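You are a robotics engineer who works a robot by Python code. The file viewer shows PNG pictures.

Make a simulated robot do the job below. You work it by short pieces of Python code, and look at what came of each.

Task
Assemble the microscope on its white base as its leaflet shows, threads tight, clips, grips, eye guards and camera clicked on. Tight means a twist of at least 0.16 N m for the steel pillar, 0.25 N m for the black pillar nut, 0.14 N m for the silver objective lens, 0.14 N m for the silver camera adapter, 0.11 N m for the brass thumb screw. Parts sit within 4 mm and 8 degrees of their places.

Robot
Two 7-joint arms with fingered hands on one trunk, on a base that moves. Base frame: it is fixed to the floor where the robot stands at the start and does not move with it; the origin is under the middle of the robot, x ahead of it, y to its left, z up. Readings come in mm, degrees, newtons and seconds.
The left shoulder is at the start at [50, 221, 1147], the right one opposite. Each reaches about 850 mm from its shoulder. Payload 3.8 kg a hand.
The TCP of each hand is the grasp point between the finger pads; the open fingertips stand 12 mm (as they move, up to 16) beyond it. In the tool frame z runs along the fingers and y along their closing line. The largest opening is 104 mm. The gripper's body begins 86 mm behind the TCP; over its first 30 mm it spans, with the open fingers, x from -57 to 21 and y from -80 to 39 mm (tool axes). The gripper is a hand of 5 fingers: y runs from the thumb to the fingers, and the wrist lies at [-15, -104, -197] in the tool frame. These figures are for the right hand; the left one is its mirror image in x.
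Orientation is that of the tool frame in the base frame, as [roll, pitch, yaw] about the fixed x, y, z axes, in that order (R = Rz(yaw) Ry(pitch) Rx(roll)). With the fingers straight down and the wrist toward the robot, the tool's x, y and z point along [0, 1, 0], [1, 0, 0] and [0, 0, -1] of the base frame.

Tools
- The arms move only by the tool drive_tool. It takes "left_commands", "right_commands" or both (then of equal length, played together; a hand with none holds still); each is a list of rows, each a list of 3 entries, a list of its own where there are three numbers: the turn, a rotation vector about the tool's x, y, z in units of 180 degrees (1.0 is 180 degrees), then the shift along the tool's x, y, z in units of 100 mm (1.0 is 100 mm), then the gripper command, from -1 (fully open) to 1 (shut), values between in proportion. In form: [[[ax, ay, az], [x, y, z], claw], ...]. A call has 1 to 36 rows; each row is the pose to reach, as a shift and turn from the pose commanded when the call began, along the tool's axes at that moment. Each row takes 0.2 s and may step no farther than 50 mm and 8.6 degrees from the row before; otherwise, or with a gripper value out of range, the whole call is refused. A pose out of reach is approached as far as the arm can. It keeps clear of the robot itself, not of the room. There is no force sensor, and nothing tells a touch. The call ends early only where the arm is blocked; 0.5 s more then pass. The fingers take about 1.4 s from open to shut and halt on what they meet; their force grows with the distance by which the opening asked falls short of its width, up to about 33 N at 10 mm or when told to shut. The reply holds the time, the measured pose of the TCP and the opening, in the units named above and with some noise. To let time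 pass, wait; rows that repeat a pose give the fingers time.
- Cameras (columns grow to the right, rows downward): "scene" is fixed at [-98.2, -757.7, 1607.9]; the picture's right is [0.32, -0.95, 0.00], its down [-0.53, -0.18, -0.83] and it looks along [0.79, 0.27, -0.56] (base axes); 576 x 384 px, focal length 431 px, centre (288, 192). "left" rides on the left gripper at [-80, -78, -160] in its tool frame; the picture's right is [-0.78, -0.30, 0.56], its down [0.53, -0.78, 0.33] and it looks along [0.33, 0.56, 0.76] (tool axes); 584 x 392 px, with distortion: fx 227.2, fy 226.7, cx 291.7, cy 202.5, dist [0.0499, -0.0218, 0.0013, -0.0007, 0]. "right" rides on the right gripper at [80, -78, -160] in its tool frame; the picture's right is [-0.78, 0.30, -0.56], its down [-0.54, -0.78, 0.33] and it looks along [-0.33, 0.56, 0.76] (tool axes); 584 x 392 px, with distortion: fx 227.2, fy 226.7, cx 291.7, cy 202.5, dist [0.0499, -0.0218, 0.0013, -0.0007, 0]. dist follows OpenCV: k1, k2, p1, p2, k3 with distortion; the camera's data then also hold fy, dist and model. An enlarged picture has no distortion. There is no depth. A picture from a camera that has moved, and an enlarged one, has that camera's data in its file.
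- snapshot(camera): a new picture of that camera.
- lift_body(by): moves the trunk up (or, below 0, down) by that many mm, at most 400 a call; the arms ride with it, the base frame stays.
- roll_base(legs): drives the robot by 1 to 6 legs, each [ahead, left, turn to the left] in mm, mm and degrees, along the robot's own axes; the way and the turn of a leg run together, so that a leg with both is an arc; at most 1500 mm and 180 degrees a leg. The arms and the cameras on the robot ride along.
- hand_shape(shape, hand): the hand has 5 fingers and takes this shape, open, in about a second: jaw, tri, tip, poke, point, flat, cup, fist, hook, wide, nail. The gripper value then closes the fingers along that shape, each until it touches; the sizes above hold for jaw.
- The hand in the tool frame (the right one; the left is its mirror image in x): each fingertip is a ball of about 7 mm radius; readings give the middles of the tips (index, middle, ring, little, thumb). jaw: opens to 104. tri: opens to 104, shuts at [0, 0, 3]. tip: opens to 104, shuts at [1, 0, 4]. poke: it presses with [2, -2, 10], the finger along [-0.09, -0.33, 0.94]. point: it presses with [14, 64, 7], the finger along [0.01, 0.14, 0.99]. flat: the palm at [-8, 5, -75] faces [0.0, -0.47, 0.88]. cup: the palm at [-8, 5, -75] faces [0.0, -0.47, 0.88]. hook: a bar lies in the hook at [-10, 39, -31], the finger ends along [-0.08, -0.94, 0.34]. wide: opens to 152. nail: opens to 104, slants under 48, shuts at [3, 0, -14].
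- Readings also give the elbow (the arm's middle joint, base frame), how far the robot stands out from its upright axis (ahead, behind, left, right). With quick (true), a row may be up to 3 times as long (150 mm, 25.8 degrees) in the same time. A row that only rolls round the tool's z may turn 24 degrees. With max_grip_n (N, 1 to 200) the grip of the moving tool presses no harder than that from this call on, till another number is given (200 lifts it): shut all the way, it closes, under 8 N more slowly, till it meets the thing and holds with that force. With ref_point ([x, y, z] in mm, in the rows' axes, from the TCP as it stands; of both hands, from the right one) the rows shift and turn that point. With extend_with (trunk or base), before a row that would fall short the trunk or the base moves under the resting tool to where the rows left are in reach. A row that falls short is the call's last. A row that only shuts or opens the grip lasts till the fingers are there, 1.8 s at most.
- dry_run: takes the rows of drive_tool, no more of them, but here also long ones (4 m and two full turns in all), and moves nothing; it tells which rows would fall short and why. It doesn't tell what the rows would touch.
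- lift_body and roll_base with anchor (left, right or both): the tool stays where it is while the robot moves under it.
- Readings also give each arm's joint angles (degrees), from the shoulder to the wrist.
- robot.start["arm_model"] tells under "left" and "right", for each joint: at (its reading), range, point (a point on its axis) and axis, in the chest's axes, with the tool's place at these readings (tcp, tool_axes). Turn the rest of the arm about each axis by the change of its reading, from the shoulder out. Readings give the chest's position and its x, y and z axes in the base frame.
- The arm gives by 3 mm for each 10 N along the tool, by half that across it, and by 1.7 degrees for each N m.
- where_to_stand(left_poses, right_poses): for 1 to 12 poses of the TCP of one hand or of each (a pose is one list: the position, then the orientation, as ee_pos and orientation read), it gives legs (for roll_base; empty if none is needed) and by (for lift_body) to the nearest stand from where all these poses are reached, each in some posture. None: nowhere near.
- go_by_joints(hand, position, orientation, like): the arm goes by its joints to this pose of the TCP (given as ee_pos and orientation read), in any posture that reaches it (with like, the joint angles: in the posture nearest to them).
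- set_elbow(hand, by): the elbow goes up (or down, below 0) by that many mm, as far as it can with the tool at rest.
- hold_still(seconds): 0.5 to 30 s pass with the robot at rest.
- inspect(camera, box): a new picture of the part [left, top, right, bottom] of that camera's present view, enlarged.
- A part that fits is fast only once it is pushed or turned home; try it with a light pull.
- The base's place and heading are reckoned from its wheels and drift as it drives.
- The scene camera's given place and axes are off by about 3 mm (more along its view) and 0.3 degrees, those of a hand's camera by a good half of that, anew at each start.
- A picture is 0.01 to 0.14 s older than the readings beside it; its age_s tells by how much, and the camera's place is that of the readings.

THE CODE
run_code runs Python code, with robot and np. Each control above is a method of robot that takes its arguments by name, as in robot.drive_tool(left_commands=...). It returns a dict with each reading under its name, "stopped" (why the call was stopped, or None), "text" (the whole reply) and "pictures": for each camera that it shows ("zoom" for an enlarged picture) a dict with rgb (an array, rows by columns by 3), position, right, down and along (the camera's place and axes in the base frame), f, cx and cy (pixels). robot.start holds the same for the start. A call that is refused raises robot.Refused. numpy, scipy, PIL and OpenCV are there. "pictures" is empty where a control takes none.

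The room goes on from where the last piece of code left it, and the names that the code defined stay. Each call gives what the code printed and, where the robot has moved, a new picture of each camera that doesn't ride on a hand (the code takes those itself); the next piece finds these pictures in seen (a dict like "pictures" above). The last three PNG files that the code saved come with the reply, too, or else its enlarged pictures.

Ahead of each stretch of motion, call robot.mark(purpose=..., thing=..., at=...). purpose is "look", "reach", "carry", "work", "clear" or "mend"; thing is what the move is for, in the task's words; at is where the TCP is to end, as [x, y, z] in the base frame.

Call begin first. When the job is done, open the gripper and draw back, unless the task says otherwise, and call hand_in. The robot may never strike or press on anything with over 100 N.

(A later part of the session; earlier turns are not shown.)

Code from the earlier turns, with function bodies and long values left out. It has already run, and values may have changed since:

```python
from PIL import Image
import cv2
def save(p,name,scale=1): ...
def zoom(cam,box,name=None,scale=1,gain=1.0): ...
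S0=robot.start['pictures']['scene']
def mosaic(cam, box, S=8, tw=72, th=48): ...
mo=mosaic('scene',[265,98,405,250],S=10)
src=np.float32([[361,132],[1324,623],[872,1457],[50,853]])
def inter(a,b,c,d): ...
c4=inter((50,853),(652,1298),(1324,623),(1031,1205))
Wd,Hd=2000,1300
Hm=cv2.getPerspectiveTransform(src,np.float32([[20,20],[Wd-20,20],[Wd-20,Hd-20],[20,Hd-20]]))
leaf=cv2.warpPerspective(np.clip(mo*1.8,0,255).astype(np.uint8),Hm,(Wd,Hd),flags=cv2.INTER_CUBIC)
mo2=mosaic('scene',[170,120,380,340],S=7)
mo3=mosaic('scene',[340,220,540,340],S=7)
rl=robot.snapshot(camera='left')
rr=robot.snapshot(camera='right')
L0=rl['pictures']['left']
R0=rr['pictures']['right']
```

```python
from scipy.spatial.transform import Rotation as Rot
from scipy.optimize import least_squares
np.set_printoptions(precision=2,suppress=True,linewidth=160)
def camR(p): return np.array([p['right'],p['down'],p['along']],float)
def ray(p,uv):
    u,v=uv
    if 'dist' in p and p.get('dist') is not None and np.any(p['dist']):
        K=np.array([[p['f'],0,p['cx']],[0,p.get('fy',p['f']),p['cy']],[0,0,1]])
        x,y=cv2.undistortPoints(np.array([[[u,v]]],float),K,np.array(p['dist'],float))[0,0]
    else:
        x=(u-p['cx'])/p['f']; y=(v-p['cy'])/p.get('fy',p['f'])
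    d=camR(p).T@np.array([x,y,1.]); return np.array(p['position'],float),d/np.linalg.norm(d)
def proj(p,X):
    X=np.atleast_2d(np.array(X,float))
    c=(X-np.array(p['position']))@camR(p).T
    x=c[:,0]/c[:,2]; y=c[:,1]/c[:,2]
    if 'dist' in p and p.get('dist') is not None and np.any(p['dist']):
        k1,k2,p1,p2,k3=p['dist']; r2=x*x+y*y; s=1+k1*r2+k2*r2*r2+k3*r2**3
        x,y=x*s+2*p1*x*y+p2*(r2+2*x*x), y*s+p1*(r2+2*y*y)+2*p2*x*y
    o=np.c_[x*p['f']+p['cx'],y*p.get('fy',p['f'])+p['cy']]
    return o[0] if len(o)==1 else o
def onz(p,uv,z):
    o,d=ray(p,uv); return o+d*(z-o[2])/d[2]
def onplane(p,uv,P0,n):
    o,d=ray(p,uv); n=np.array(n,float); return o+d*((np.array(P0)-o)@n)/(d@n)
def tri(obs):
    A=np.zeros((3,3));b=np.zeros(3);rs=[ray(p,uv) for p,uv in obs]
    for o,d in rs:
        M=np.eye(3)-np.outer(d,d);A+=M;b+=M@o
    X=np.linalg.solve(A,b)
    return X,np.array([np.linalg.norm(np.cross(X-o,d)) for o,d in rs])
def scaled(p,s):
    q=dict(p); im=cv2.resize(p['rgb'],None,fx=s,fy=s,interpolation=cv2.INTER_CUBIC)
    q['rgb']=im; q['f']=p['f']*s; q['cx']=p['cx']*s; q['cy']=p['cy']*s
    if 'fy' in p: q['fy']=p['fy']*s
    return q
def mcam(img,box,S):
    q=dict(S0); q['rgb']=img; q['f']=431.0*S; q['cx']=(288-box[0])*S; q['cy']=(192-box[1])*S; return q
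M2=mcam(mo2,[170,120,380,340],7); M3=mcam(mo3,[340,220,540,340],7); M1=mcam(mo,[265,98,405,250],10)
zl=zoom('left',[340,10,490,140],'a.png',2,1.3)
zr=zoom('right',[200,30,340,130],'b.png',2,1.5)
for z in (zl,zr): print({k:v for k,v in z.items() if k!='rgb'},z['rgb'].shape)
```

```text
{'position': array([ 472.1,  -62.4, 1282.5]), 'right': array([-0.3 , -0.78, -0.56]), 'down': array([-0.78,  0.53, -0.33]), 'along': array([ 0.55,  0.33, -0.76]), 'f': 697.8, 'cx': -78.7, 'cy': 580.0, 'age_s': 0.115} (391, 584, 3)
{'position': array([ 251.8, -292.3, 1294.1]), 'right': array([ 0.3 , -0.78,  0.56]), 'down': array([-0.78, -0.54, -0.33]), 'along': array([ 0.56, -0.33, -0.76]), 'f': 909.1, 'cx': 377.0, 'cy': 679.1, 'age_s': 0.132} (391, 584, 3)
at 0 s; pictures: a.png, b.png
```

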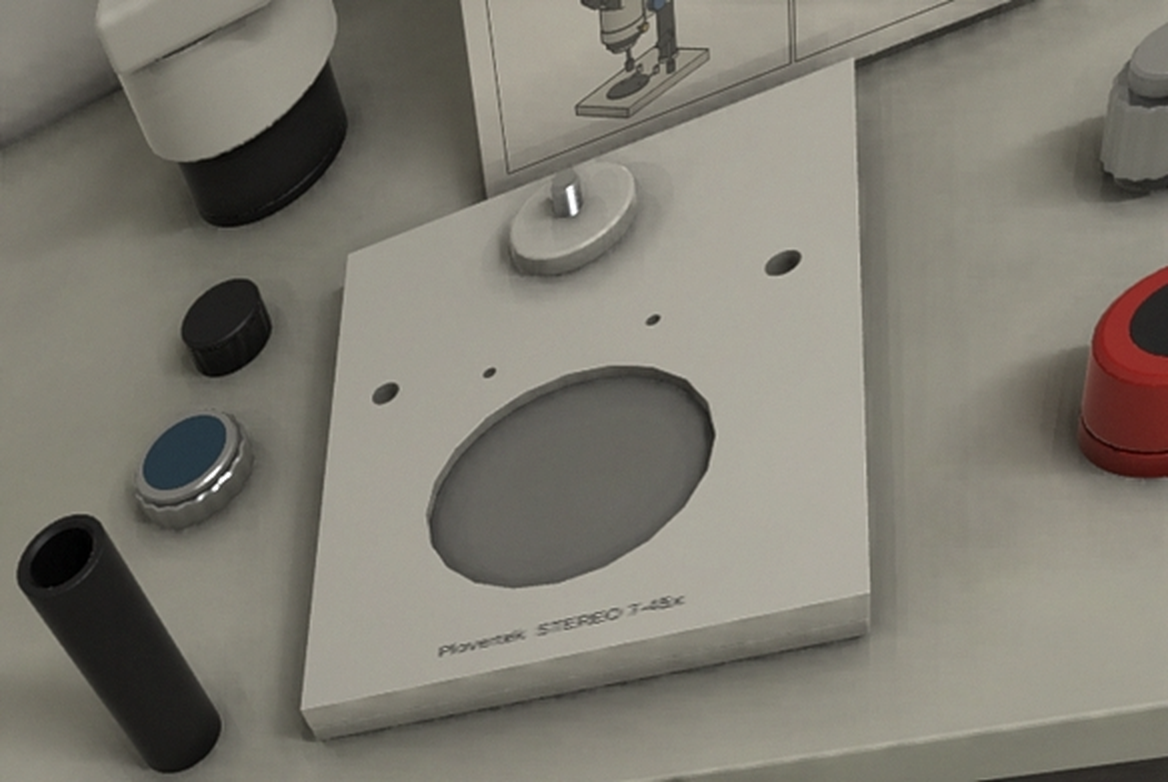

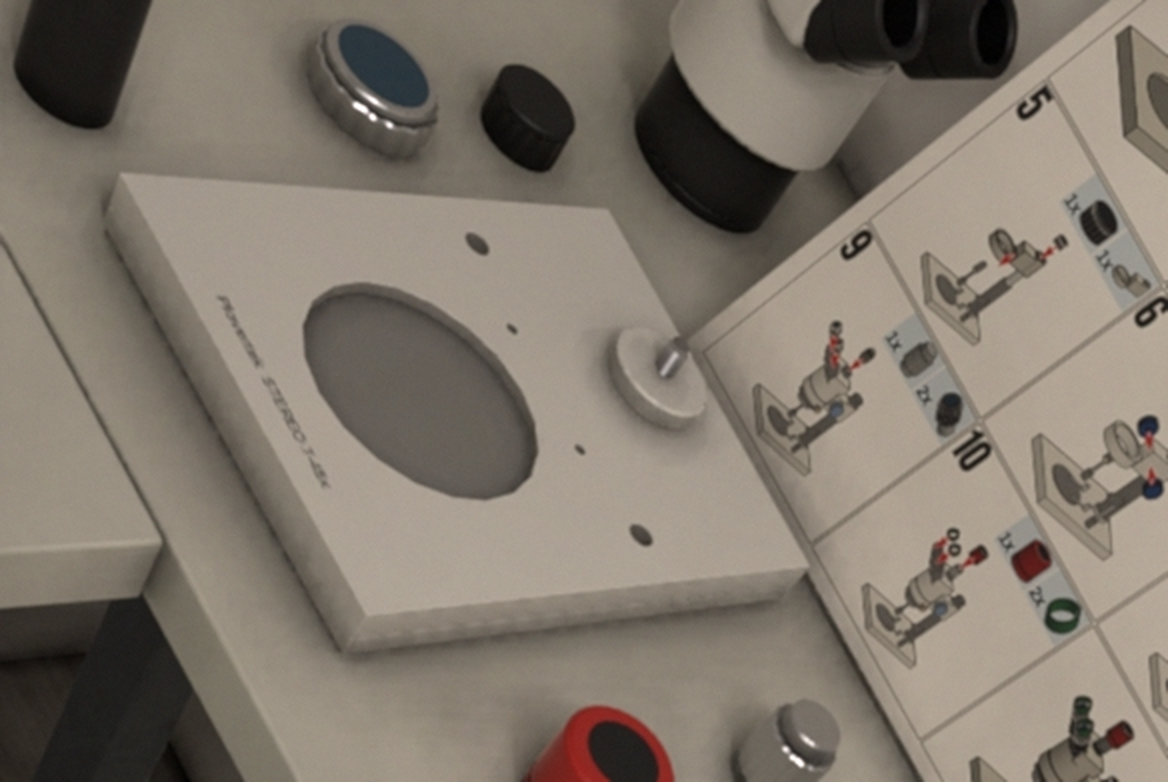

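```python
zl2=scaled(zl,2); zr2=scaled(zr,2)
pts={'lampL':[(455,466),(385,392),(477,243)],'clipL':[(489.5,509),(489.5,372.5),(512,329)],'clipR':[(557.5,564.5),(653,319.5),(580,449.5)],'lampR':[(621,600),(783,262),(641,535)],
'cFL':[(152,559),(301,710),(121,173)],'cBL':[(583,388),(348,254),(609,209)],'cBR':[(807,553),(855,58),(807,568)],'cFR':[(360,753),(870,591),(364,614)],
'lens':[(374,388),(185,452),(383,66)],'stud':[(627,449),(566,180),(679,346)]}
for k,v in pts.items():
    print(k,*tri([(M2,v[0]),(zl2,v[1]),(zr2,v[2])]),'| LR',*tri([(zl2,v[1]),(zr2,v[2])]),'| SL',*tri([(M2,v[0]),(zl2,v[1])]))
print('tablecorner',*tri([(M2,(208,776)),(zr2,(160,541)),(scaled(L0,2),(863,281))]))
```

```text
lampL [ 962.48 -210.4   834.62] [3.28 1.07 2.36] | LR [ 964.82 -210.85  830.74] [0.31 0.31] | SL [ 962.14 -210.11  836.36] [2.09 2.09]
clipL [ 935.92 -239.73  833.69] [3.28 1.3  2.14] | LR [ 937.57 -240.21  830.22] [0.12 0.12] | SL [ 935.73 -239.42  835.19] [2.22 2.22]
clipR [ 906.35 -286.03  833.08] [2.98 1.23 1.85] | LR [ 907.21 -286.49  830.38] [0.1 0.1] | SL [ 906.33 -285.77  834.32] [2.06 2.06]
lampR [ 890.75 -322.89  832.85] [2.89 1.13 1.82] | LR [ 891.23 -323.32  830.49] [0.19 0.19] | SL [ 890.81 -322.68  834.02] [1.97 1.97]
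cFL [ 852.17 -112.89  833.84] [1.98 0.6  1.84] | LR [ 855.11 -112.78  829.69] [0.09 0.09] | SL [ 851.77 -112.59  835.34] [1.06 1.06]
cBL [1046.83 -239.77  833.76] [3.65 1.79 2.04] | LR [1048.6  -240.27  830.35] [0.18 0.18] | SL [1046.49 -239.4   835.17] [2.67 2.67]
cBR [ 950.71 -388.09  832.04] [3.99 1.63 2.39] | LR [ 949.44 -387.97  830.5 ] [0.42 0.42] | SL [ 950.72 -388.14  833.58] [2.79 2.79]
cFR [ 757.7  -260.74  831.9 ] [2.72 0.8  1.99] | LR [ 756.58 -260.4   831.16] [0.66 0.66] | SL [ 757.94 -261.11  833.05] [1.72 1.72]
lens [1016.77 -141.77  831.05] [4.21 1.46 2.91] | LR [1020.17 -141.9   826.04] [0.3 0.3] | SL [1015.96 -141.58  833.41] [2.74 2.74]
stud [ 969.26 -294.68  856.58] [4.15 1.92 2.25] | LR [ 968.99 -294.92  854.2 ] [0.08 0.08] | SL [ 969.09 -294.55  858.13] [3.01 3.01]
tablecorner [ 746.85 -194.22  810.56] [2.66 1.83 0.93]
at 0 s; pictures: none, as the robot has not moved
```

```python
P3={k:tri([(zl2,v[1]),(zr2,v[2])])[0] for k,v in pts.items()}
def adjust(p,x):
    q=dict(p); R=Rot.from_rotvec(np.radians(x[3:6])).as_matrix()
    q['position']=np.array(p['position'])+x[:3]
    for k in('right','down','along'): q[k]=R@np.array(p[k])
    return q
def res(x):
    q=adjust(M2,x); r=[(proj(q,P3[k])-np.array(pts[k][0]))/2.0 for k in pts]
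    return np.r_[np.ravel(r),x[:3]/3,x[3:]/0.3]
sx=least_squares(res,np.zeros(6)); print(sx.x,sx.fun)
SX=sx.x
def ortho(p,z,x0,x1,y0,y1,s=1.0,gain=1.5,grid=100):
    # top view: up = +x, left=+y
    xs=np.arange(x1,x0,-1/s); ys=np.arange(y1,y0,-1/s)
    X,Y=np.meshgrid(xs,ys,indexing='ij')
    P=np.c_[X.ravel(),Y.ravel(),np.full(X.size,z)]
    uv=proj(p,P).reshape(*X.shape,2).astype(np.float32)
    c=((P-p['position'])@np.array(p['along'])).reshape(X.shape)
    im=cv2.remap(p['rgb'],uv[...,0]-.5,uv[...,1]-.5,cv2.INTER_LINEAR); im[c<=0]=0
    im=np.clip(im*gain,0,255).astype(np.uint8).copy()
    if grid:
        for gx in range(int(np.ceil(x0/grid))*grid,int(x1),grid):
            r=int((x1-gx)*s); cv2.line(im,(0,r),(im.shape[1],r),(255,255,0),1); cv2.putText(im,str(gx),(2,r-2),0,0.45,(255,255,0),1)
        for gy in range(int(np.ceil(y0/grid))*grid,int(y1),grid):
            r=int((y1-gy)*s); cv2.line(im,(r,0),(r,im.shape[0]),(255,255,0),1); cv2.putText(im,str(gy),(r+2,12),0,0.45,(255,255,0),1)
    return im
Image.fromarray(ortho(adjust(S0,SX),810,0,1400,-1300,500,0.8,1.8)).save('a.png')
Image.fromarray(ortho(L0,810,0,1400,-1300,500,0.8,1.2)).save('b.png')
Image.fromarray(ortho(R0,810,-300,1400,-1300,500,0.7,1.4)).save('c.png')
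```

```text
[ 2.24  4.02 -1.37  0.11  0.34 -0.29] [ 0.83  0.11  0.59  0.15  0.35 -0.43  0.3  -0.7   1.44 -0.37  0.22 -0.27 -1.47 -0.06 -1.99 -0.43  0.68  1.39 -0.98  0.69  0.75  1.34 -0.46  0.37  1.12 -0.97]
at 0 s; pictures: a.png, b.png, c.png
```

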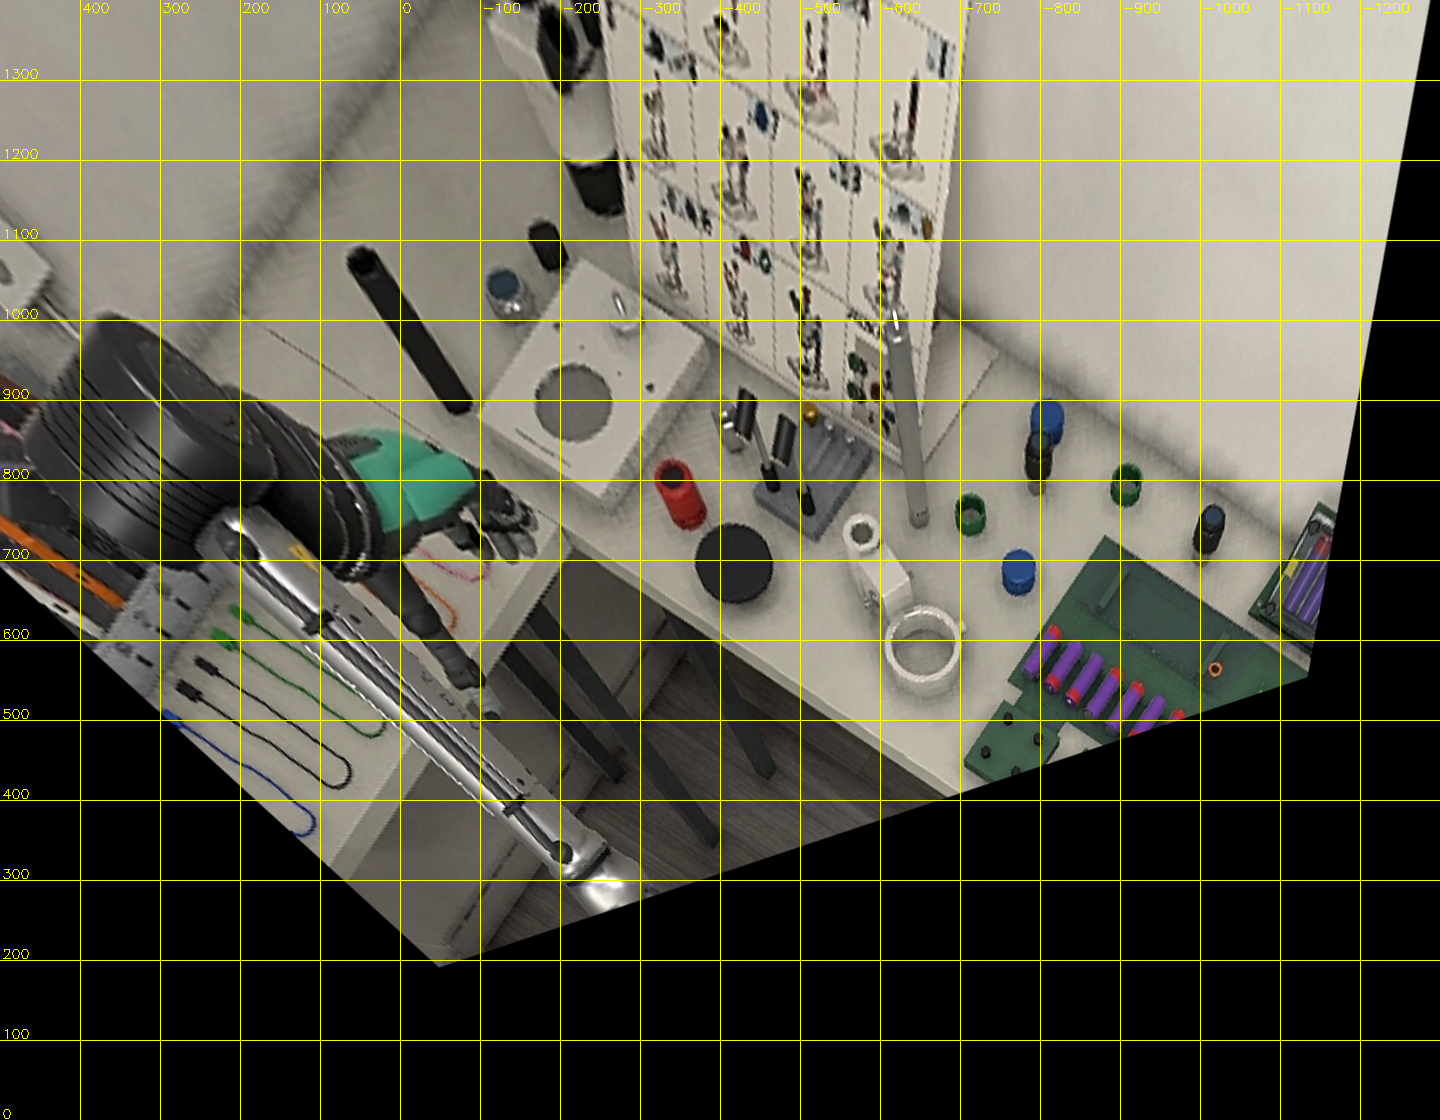

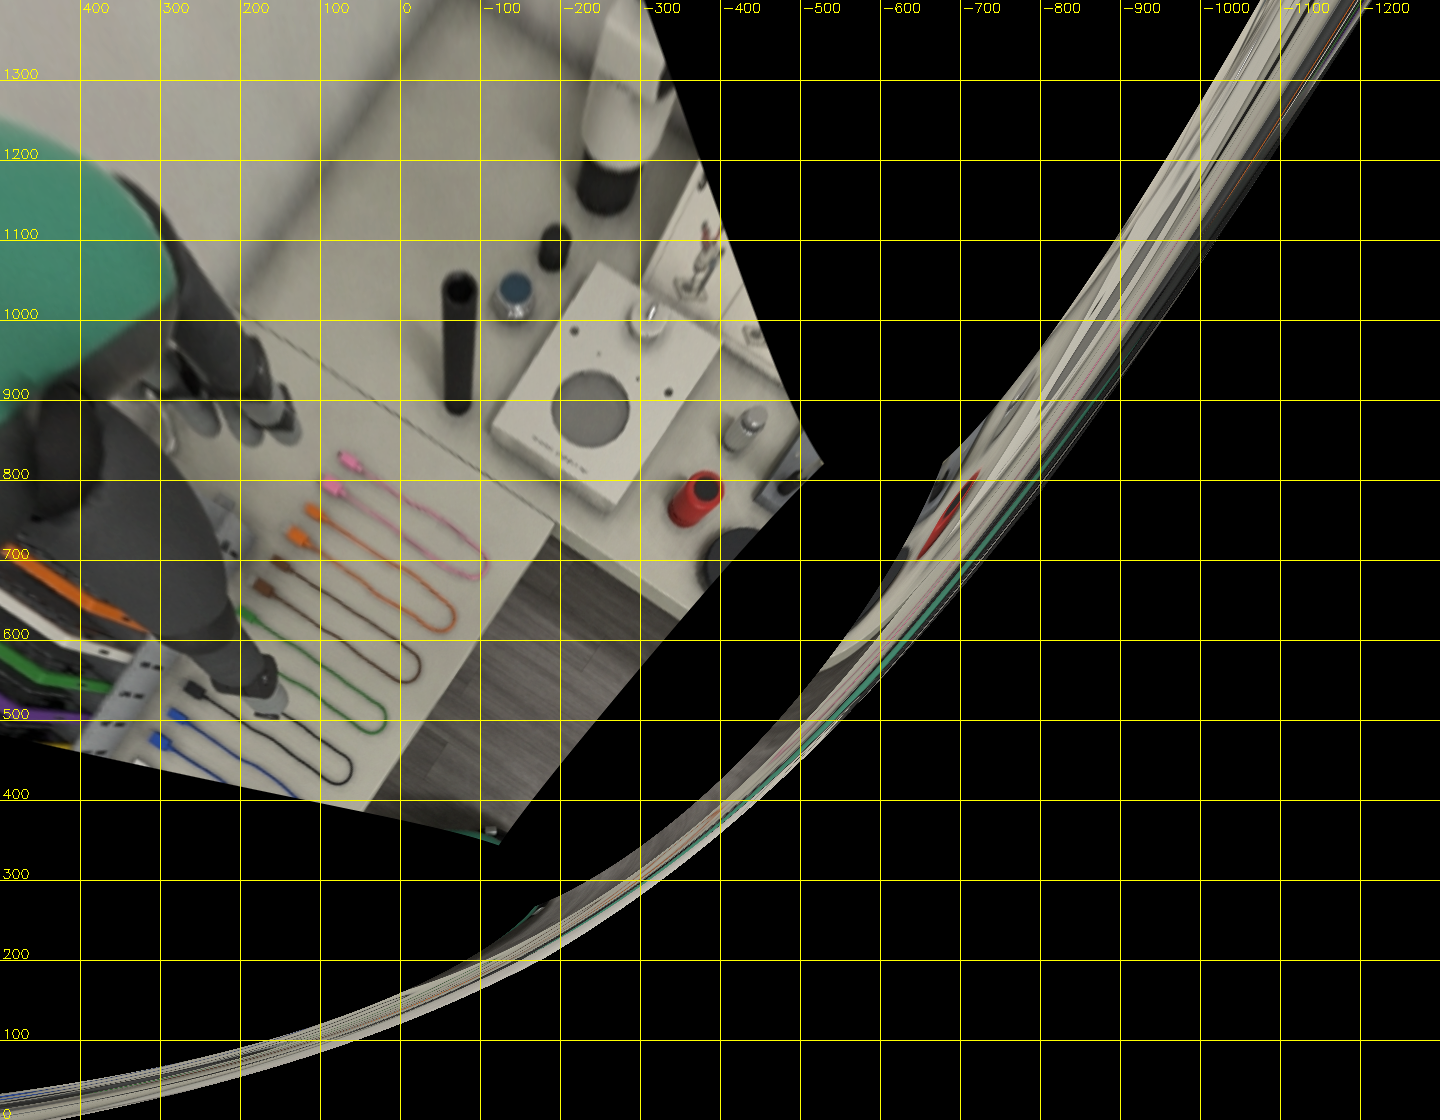

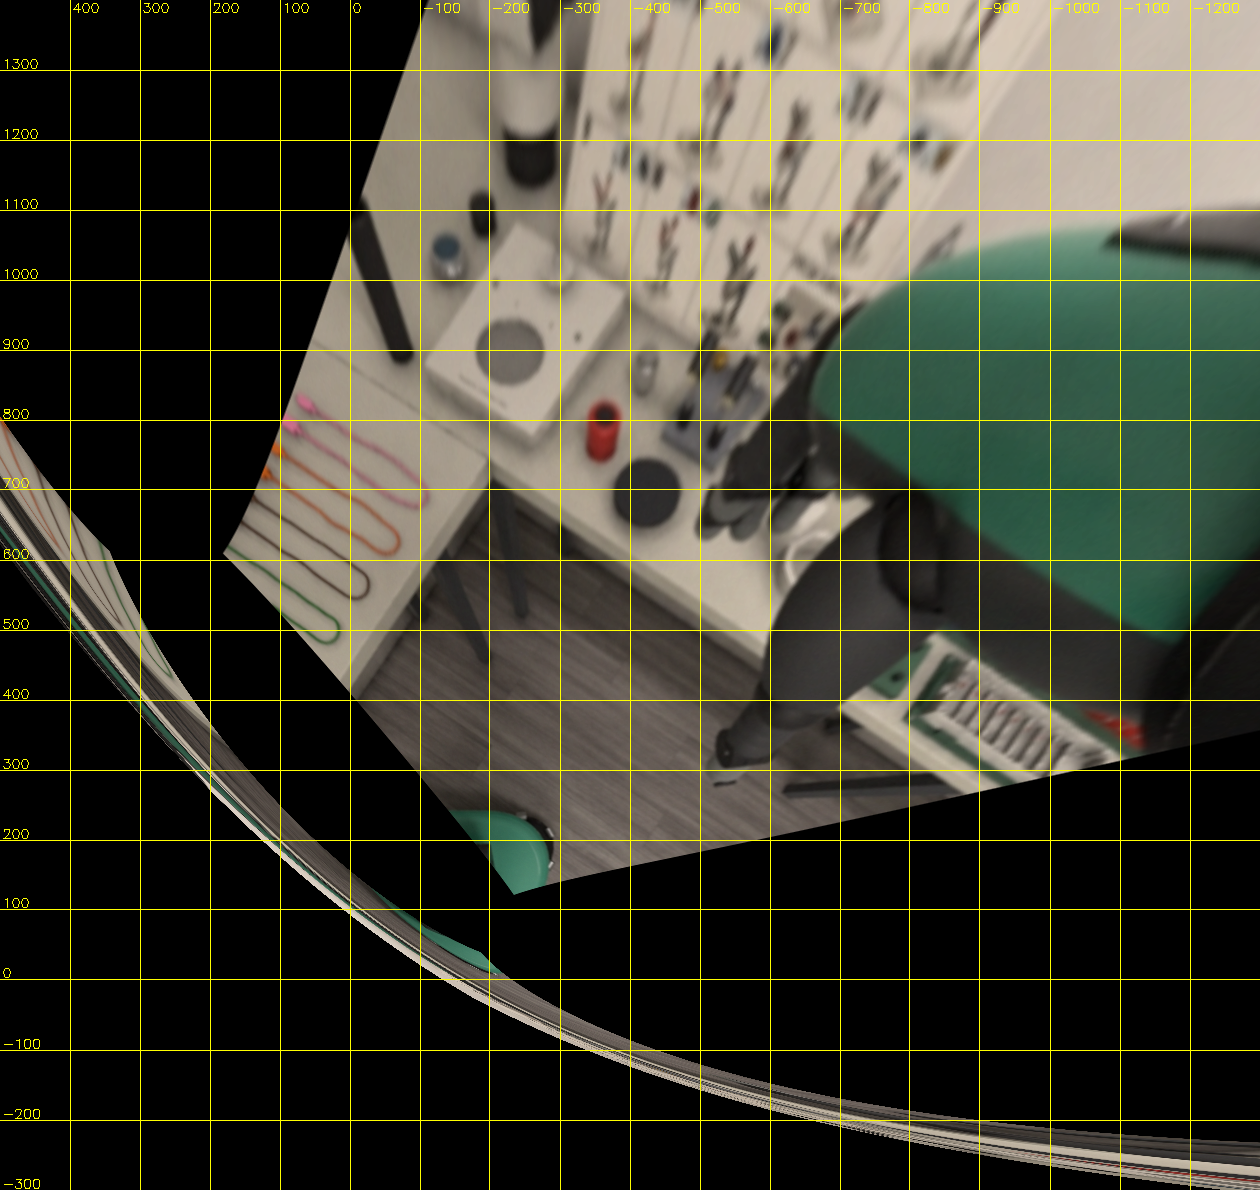

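```python
S0c=adjust(S0,SX); M1c=adjust(M1,SX); M2c=adjust(M2,SX); M3c=adjust(M3,SX)
d1=(P3['cBL']-P3['cFL'])+(P3['cBR']-P3['cFR']); d2=(P3['cBL']-P3['cBR'])+(P3['cFL']-P3['cFR'])+(P3['lampL']-P3['lampR'])
print(np.degrees(np.arctan2(d1[1],d1[0])),np.degrees(np.arctan2(d2[1],d2[0]))-90)
TH=-33.3; O=np.array([969.0,-294.9,0])
def Rz(d): return Rot.from_euler('z',d,degrees=True).as_matrix()
def toW(X): return (np.array(X)-O)@Rz(TH)
def toB(X): return np.array(X)@Rz(TH).T+O
def camW(p):
    q=dict(p); q['position']=toW(p['position'])
    for k in('right','down','along'): q[k]=np.array(p[k])@Rz(TH)
    return q
for k in P3: print(k,toW(P3[k]))
print('robot',toW([0,0,0]),'cam',toW(S0['position']))
s2=scaled(S0c,2); r2=scaled(R0,2); l2=scaled(L0,2)
for n,uv in dict(legA=(381,737),legB=(477,688),legC=(325,645)).items(): print(n,toW(onz(s2,uv,0)))
for n,uv in dict(a=(293,356),b=(380,342),c=(240,258),d=(465,320),e=(577,718)).items(): print(n,toW(onz(r2,uv,0)))
print('edge',[toW(onz(s2,uv,810)) for uv in [(402,470),(670,767),(0,645),(497,257),(275,326),(810,452),(1100,640)]])
print('roller',tri([(l2,(1127,755)),(r2,(160,607))]))
for z in (100,200,300): print(z,[onz(r2,uv,z) for uv in [(0,538),(100,575),(160,620),(165,680),(100,780),(195,660)]])
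zoom('right',[0,250,150,392],'a.png',1.5,1.5)
zoom('scene',[0,180,270,384],'b.png',2,1.8)
zoom('left',[430,300,584,392],'c.png',1.5,1.5)
```

```text
-33.43167952432309 -33.63339517635291
lampL [-49.64  67.95 830.74]
clipL [-56.29  28.45 830.22]
clipR [-56.27 -26.89 830.38]
lampR [-49.39 -66.45 830.49]
cFL [-195.18   89.69  829.69]
cBL [ 36.53  89.36 830.35]
cBR [ 34.74 -88.53 830.5 ]
cFR [-196.48  -87.79  831.16]
lens [-41.24 155.97 826.04]
stud [  0.    -0.02 854.2 ]
robot [-971.8  -285.52    0.  ] cam [-637.89 -972.73 1607.9 ]
legA [-300.79  127.61    0.  ]
legB [-79.86 105.23   0.  ]
legC [-291.62  419.72    0.  ]
a [-284.34  119.04    0.  ]
b [-64.58  95.12   0.  ]
c [-281.07  411.64    0.  ]
d [227.49  92.35   0.  ]
e [  -80.12 -1118.84     0.  ]
edge [array([-246.84,  -58.17,  810.  ]), array([-260.52, -632.74,  810.  ]), array([-758.2 ,  -49.99,  810.  ]), array([249.09, 439.2 , 810.  ]), array([-230.37,  452.19,  810.  ]), array([ 245.16, -394.59,  810.  ]), array([ 232.58, -822.04,  810.  ])]
roller (array([ 214.12, -182.74,  159.89]), array([0.4, 0.4]))
100 [array([224.64,  79.81, 100.  ]), array([226.5 , -69.62, 100.  ]), array([ 194.61, -190.63,  100.  ]), array([ 117.22, -256.69,  100.  ]), array([ -27.82, -263.54,  100.  ]), array([ 156.32, -277.96,  100.  ])]
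200 [array([226.91,  48.65, 200.  ]), array([228.62, -88.27, 200.  ]), array([ 199.4 , -199.14,  200.  ]), array([ 128.49, -259.67,  200.  ]), array([  -4.4 , -265.94,  200.  ]), array([ 164.32, -279.17,  200.  ])]
300 [array([229.19,  17.49, 300.  ]), array([ 230.73, -106.92,  300.  ]), array([ 204.19, -207.66,  300.  ]), array([ 139.76, -262.66,  300.  ]), array([  19.02, -268.35,  300.  ]), array([ 172.31, -280.37,  300.  ])]
at 0 s; pictures: a.png, b.png, c.png
```

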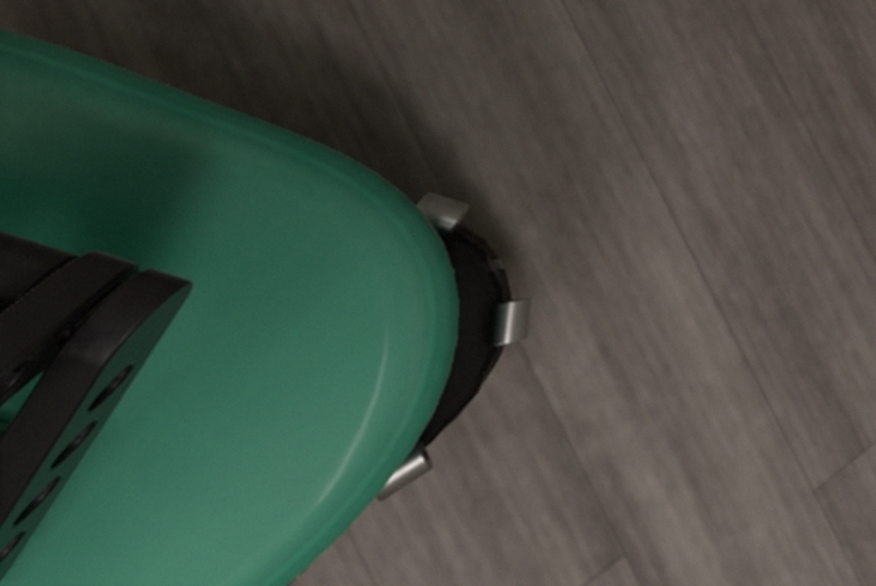

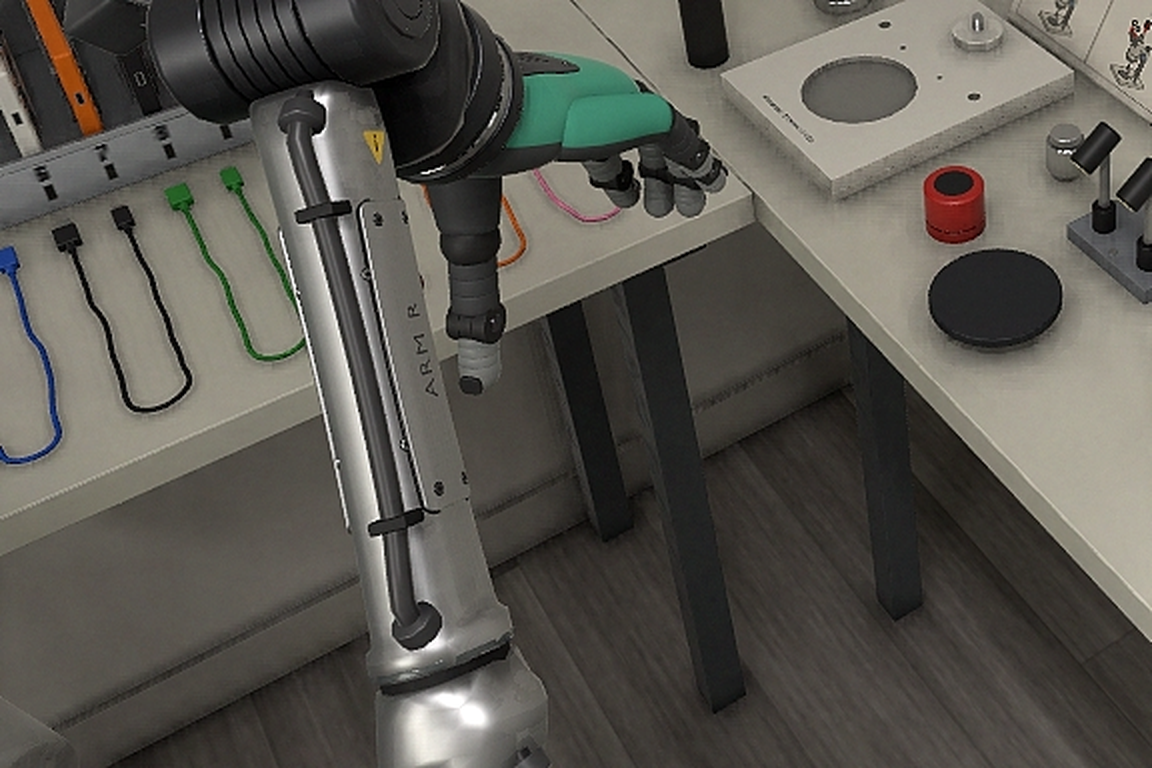

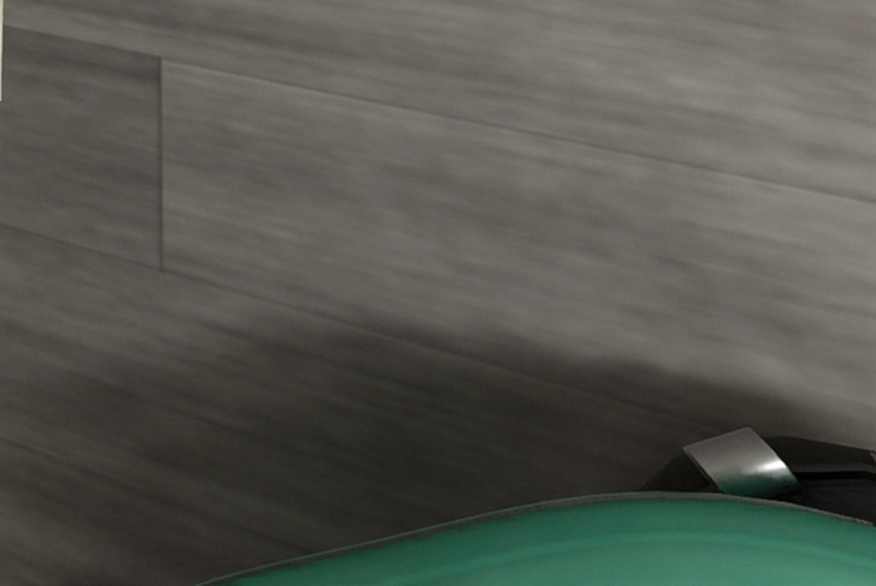

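```python
TH=-33.5; O=np.array([969.0,-294.9,0])
# reported-frame -> W for the hand cameras changes after driving (odometry drift): DR=(dx,dy,dyaw) applied in W
class F: O=O.copy(); TH=TH
def toW(X): return (np.array(X,float)-F.O)@Rz(F.TH)
def toB(X): return np.array(X,float)@Rz(F.TH).T+F.O
def camW(p,cam=None):
    if cam=='scene':
        p=adjust(p,SX); o,t=O,TH
    else: o,t=F.O,F.TH
    q=dict(p); q['position']=(np.array(p['position'])-o)@Rz(t)
    for k in('right','down','along'): q[k]=np.array(p[k])@Rz(t)
    R=camR(q); u,_,vt=np.linalg.svd(R); R=u@vt; q['right'],q['down'],q['along']=R
    return q
def snap(cam):
    return camW(robot.snapshot(camera=cam)['pictures'][cam],cam)
def view(cam,X,size,N=700,gain=None,full=None,up=(0,0,1)):
    """upright virtual picture (N x N) of a window 'size' mm wide round X (W frame)"""
    if full is None: full=snap(cam)
    X=np.array(X,float); o=full['position']; al=X-o; D=np.linalg.norm(al); al/=D
    r=np.cross(al,up); r/=np.linalg.norm(r); d=np.cross(al,r)
    cs=np.array([X+size/2*(i*r+j*d) for i in(-1,0,1) for j in(-1,0,1)])
    uv=proj(full,cs); H,Wd=full['rgb'].shape[:2]
    box=[int(np.clip(uv[:,0].min()-1,0,Wd-12)),int(np.clip(uv[:,1].min()-1,0,H-12)),int(np.clip(uv[:,0].max()+2,12,Wd)),int(np.clip(uv[:,1].max()+2,12,H))]
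    z=camW(robot.inspect(camera=cam,box=box)['pictures']['zoom'],cam)
    v=dict(position=z['position'],right=r,down=d,along=al,f=N*D/size,cx=N/2,cy=N/2,cam=cam)
    K1=np.array([[v['f'],0,N/2-.5],[0,v['f'],N/2-.5],[0,0,1]]); K2=np.array([[z['f'],0,z['cx']-.5],[0,z['f'],z['cy']-.5],[0,0,1]])
    Hh=K2@camR(z)@camR(v).T@np.linalg.inv(K1)
    im=cv2.warpPerspective(z['rgb'],Hh,(N,N),flags=cv2.INTER_CUBIC|cv2.WARP_INVERSE_MAP)
    if gain is None: gain=min(2.2,215/max(np.percentile(im,97),1))
    v['rgb']=np.clip(im*gain,0,255).astype(np.uint8); return v
def basis(n):
    n=np.array(n,float); n/=np.linalg.norm(n); a=np.cross(n,[1,0,0] if abs(n[0])<.9 else [0,1,0]); a/=np.linalg.norm(a); return a,np.cross(n,a)
def circ(c,r,n=(0,0,1),m=48):
    a,b=basis(n); t=np.linspace(0,2*np.pi,m+1)[:,None]; return np.array(c,float)+r*(np.cos(t)*a+np.sin(t)*b)
def draw(v,prims=(),col=(255,0,0),dots=True):
    im=np.ascontiguousarray(v['rgb']).copy()
    for P in prims:
        P=np.array(P,float); uv=np.atleast_2d(proj(v,P))-.5
        if len(uv)==1: cv2.drawMarker(im,tuple(int(round(x)) for x in uv[0]),col,cv2.MARKER_CROSS,12,1)
        elif dots and len(uv)>20:
            for q in uv: cv2.circle(im,tuple(int(round(x*16)) for x in q),18,col,-1,cv2.LINE_AA,4)
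        else: cv2.polylines(im,[np.int32(np.round(uv*16))],False,col,1,cv2.LINE_AA,4)
    return im
def show(ims,name='a.png',cols=2):
    ims=[i['rgb'] if isinstance(i,dict) else i for i in ims]
    h=max(i.shape[0] for i in ims); w=max(i.shape[1] for i in ims); cols=min(cols,len(ims)); rows=-(-len(ims)//cols)
    out=np.zeros((rows*h,cols*w,3),np.uint8)
    for k,i in enumerate(ims): out[k//cols*h:k//cols*h+i.shape[0],k%cols*w:k%cols*w+i.shape[1]]=i
    Image.fromarray(out).save(name)
SF=snap('scene'); LF=snap('left'); RF=snap('right')
vS=view('scene',[-60,0,830],200,full=SF); vL=view('left',[-60,0,830],200,full=LF); vR=view('right',[-60,0,830],200,full=RF)
pr=[circ([-115,0.7,830.4],47),circ([0,0,838.4],22),circ([0,0,854],4.5),circ([-49.5,67.5,830.4],5),circ([-49.5,-66.8,830.4],5),circ([-56.3,28.2,830.4],2.5,m=22),circ([-56.3,-27,830.4],2.5,m=22)]
show([draw(v,pr) for v in(vS,vL,vR)]+[zoom('scene',[0,330,80,384])['rgb']*2],'a.png')
```

```text
at 0 s; pictures: a.png
```

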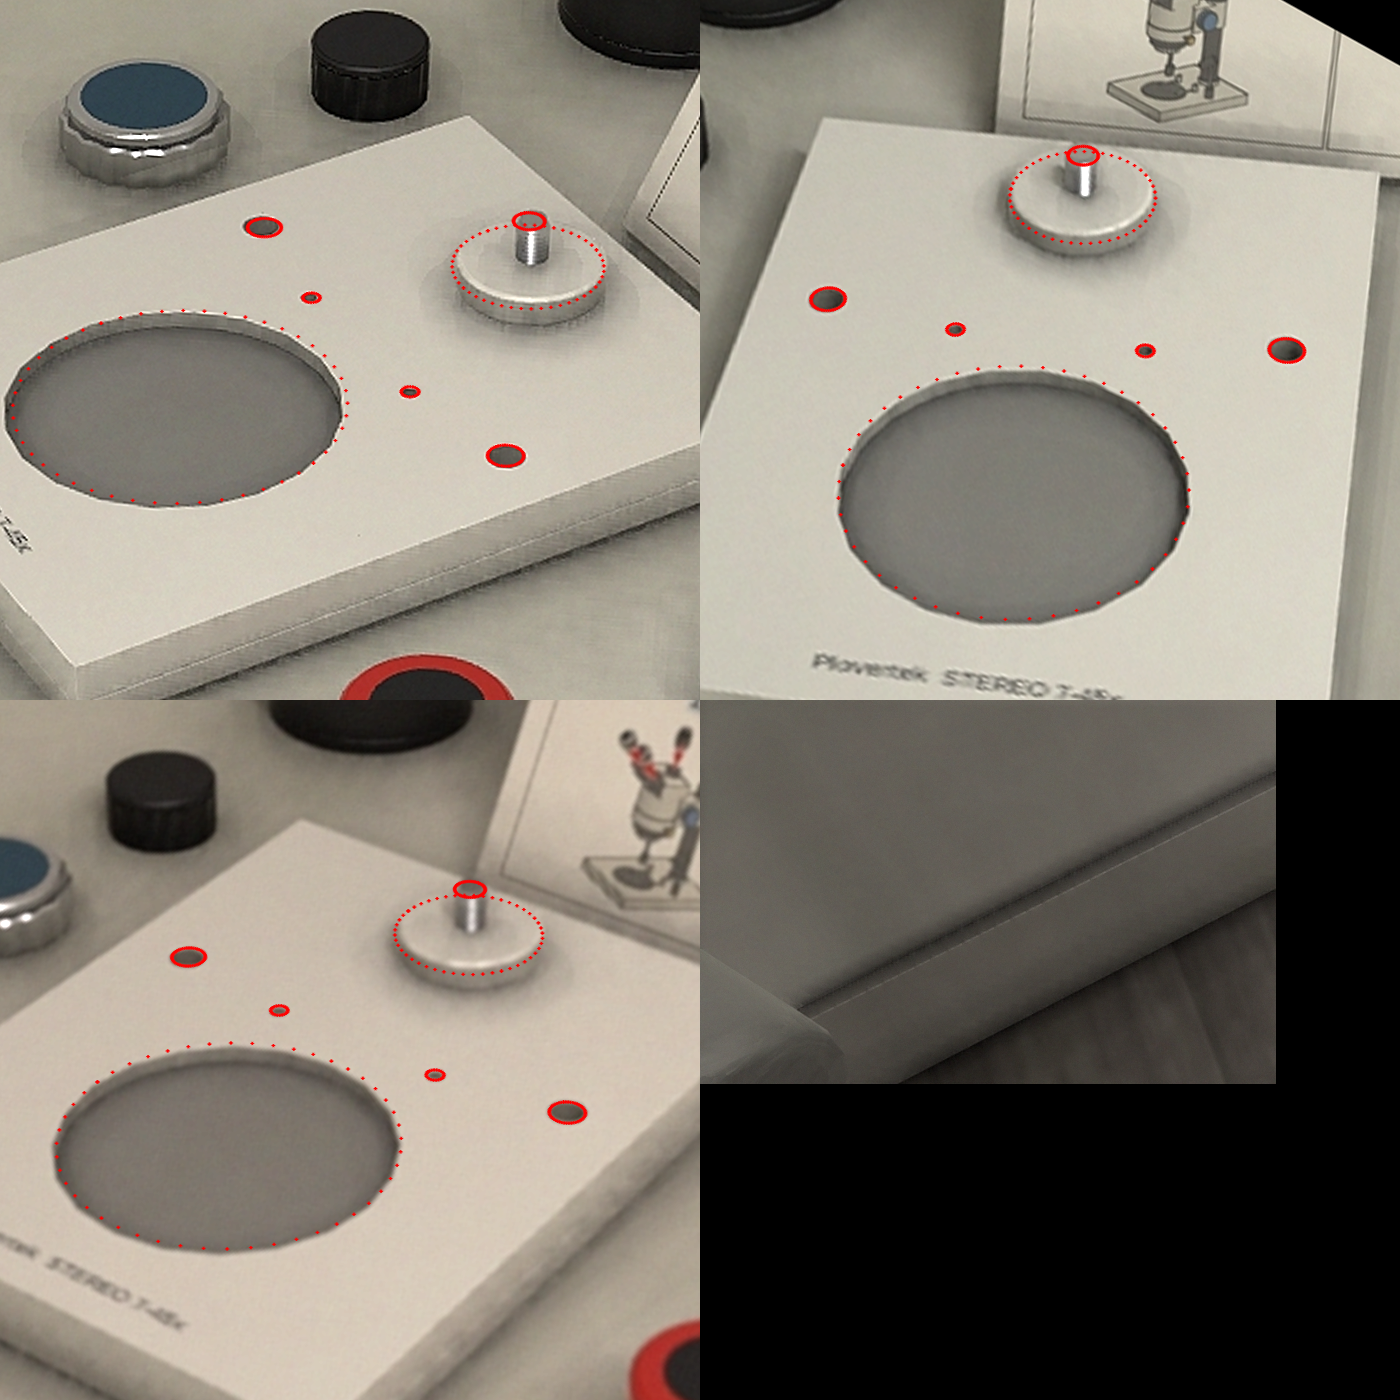

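```python
V={}
def multi(name,X,size,cams=('scene','left','right'),N=600):
    fu={'scene':SF,'left':LF,'right':RF}
    V[name]=[view(c,X,size,N=N,full=fu[c]) for c in cams]; return V[name]
show(multi('head',[144,137,880],200)+multi('sleeve',[-183,147,870],160),'a.png',3)
show(multi('nutlens',[-3,150,820],140)+multi('camad',[-85,-168,835],160),'b.png',3)
show(multi('tray',[-20,-280,850],190,('scene','right'),N=800)+multi('plate',[-161,-259,820],130,('scene','right'),N=800),'c.png',2)
```

```text
at 0 s; pictures: a.png, b.png, c.png
```

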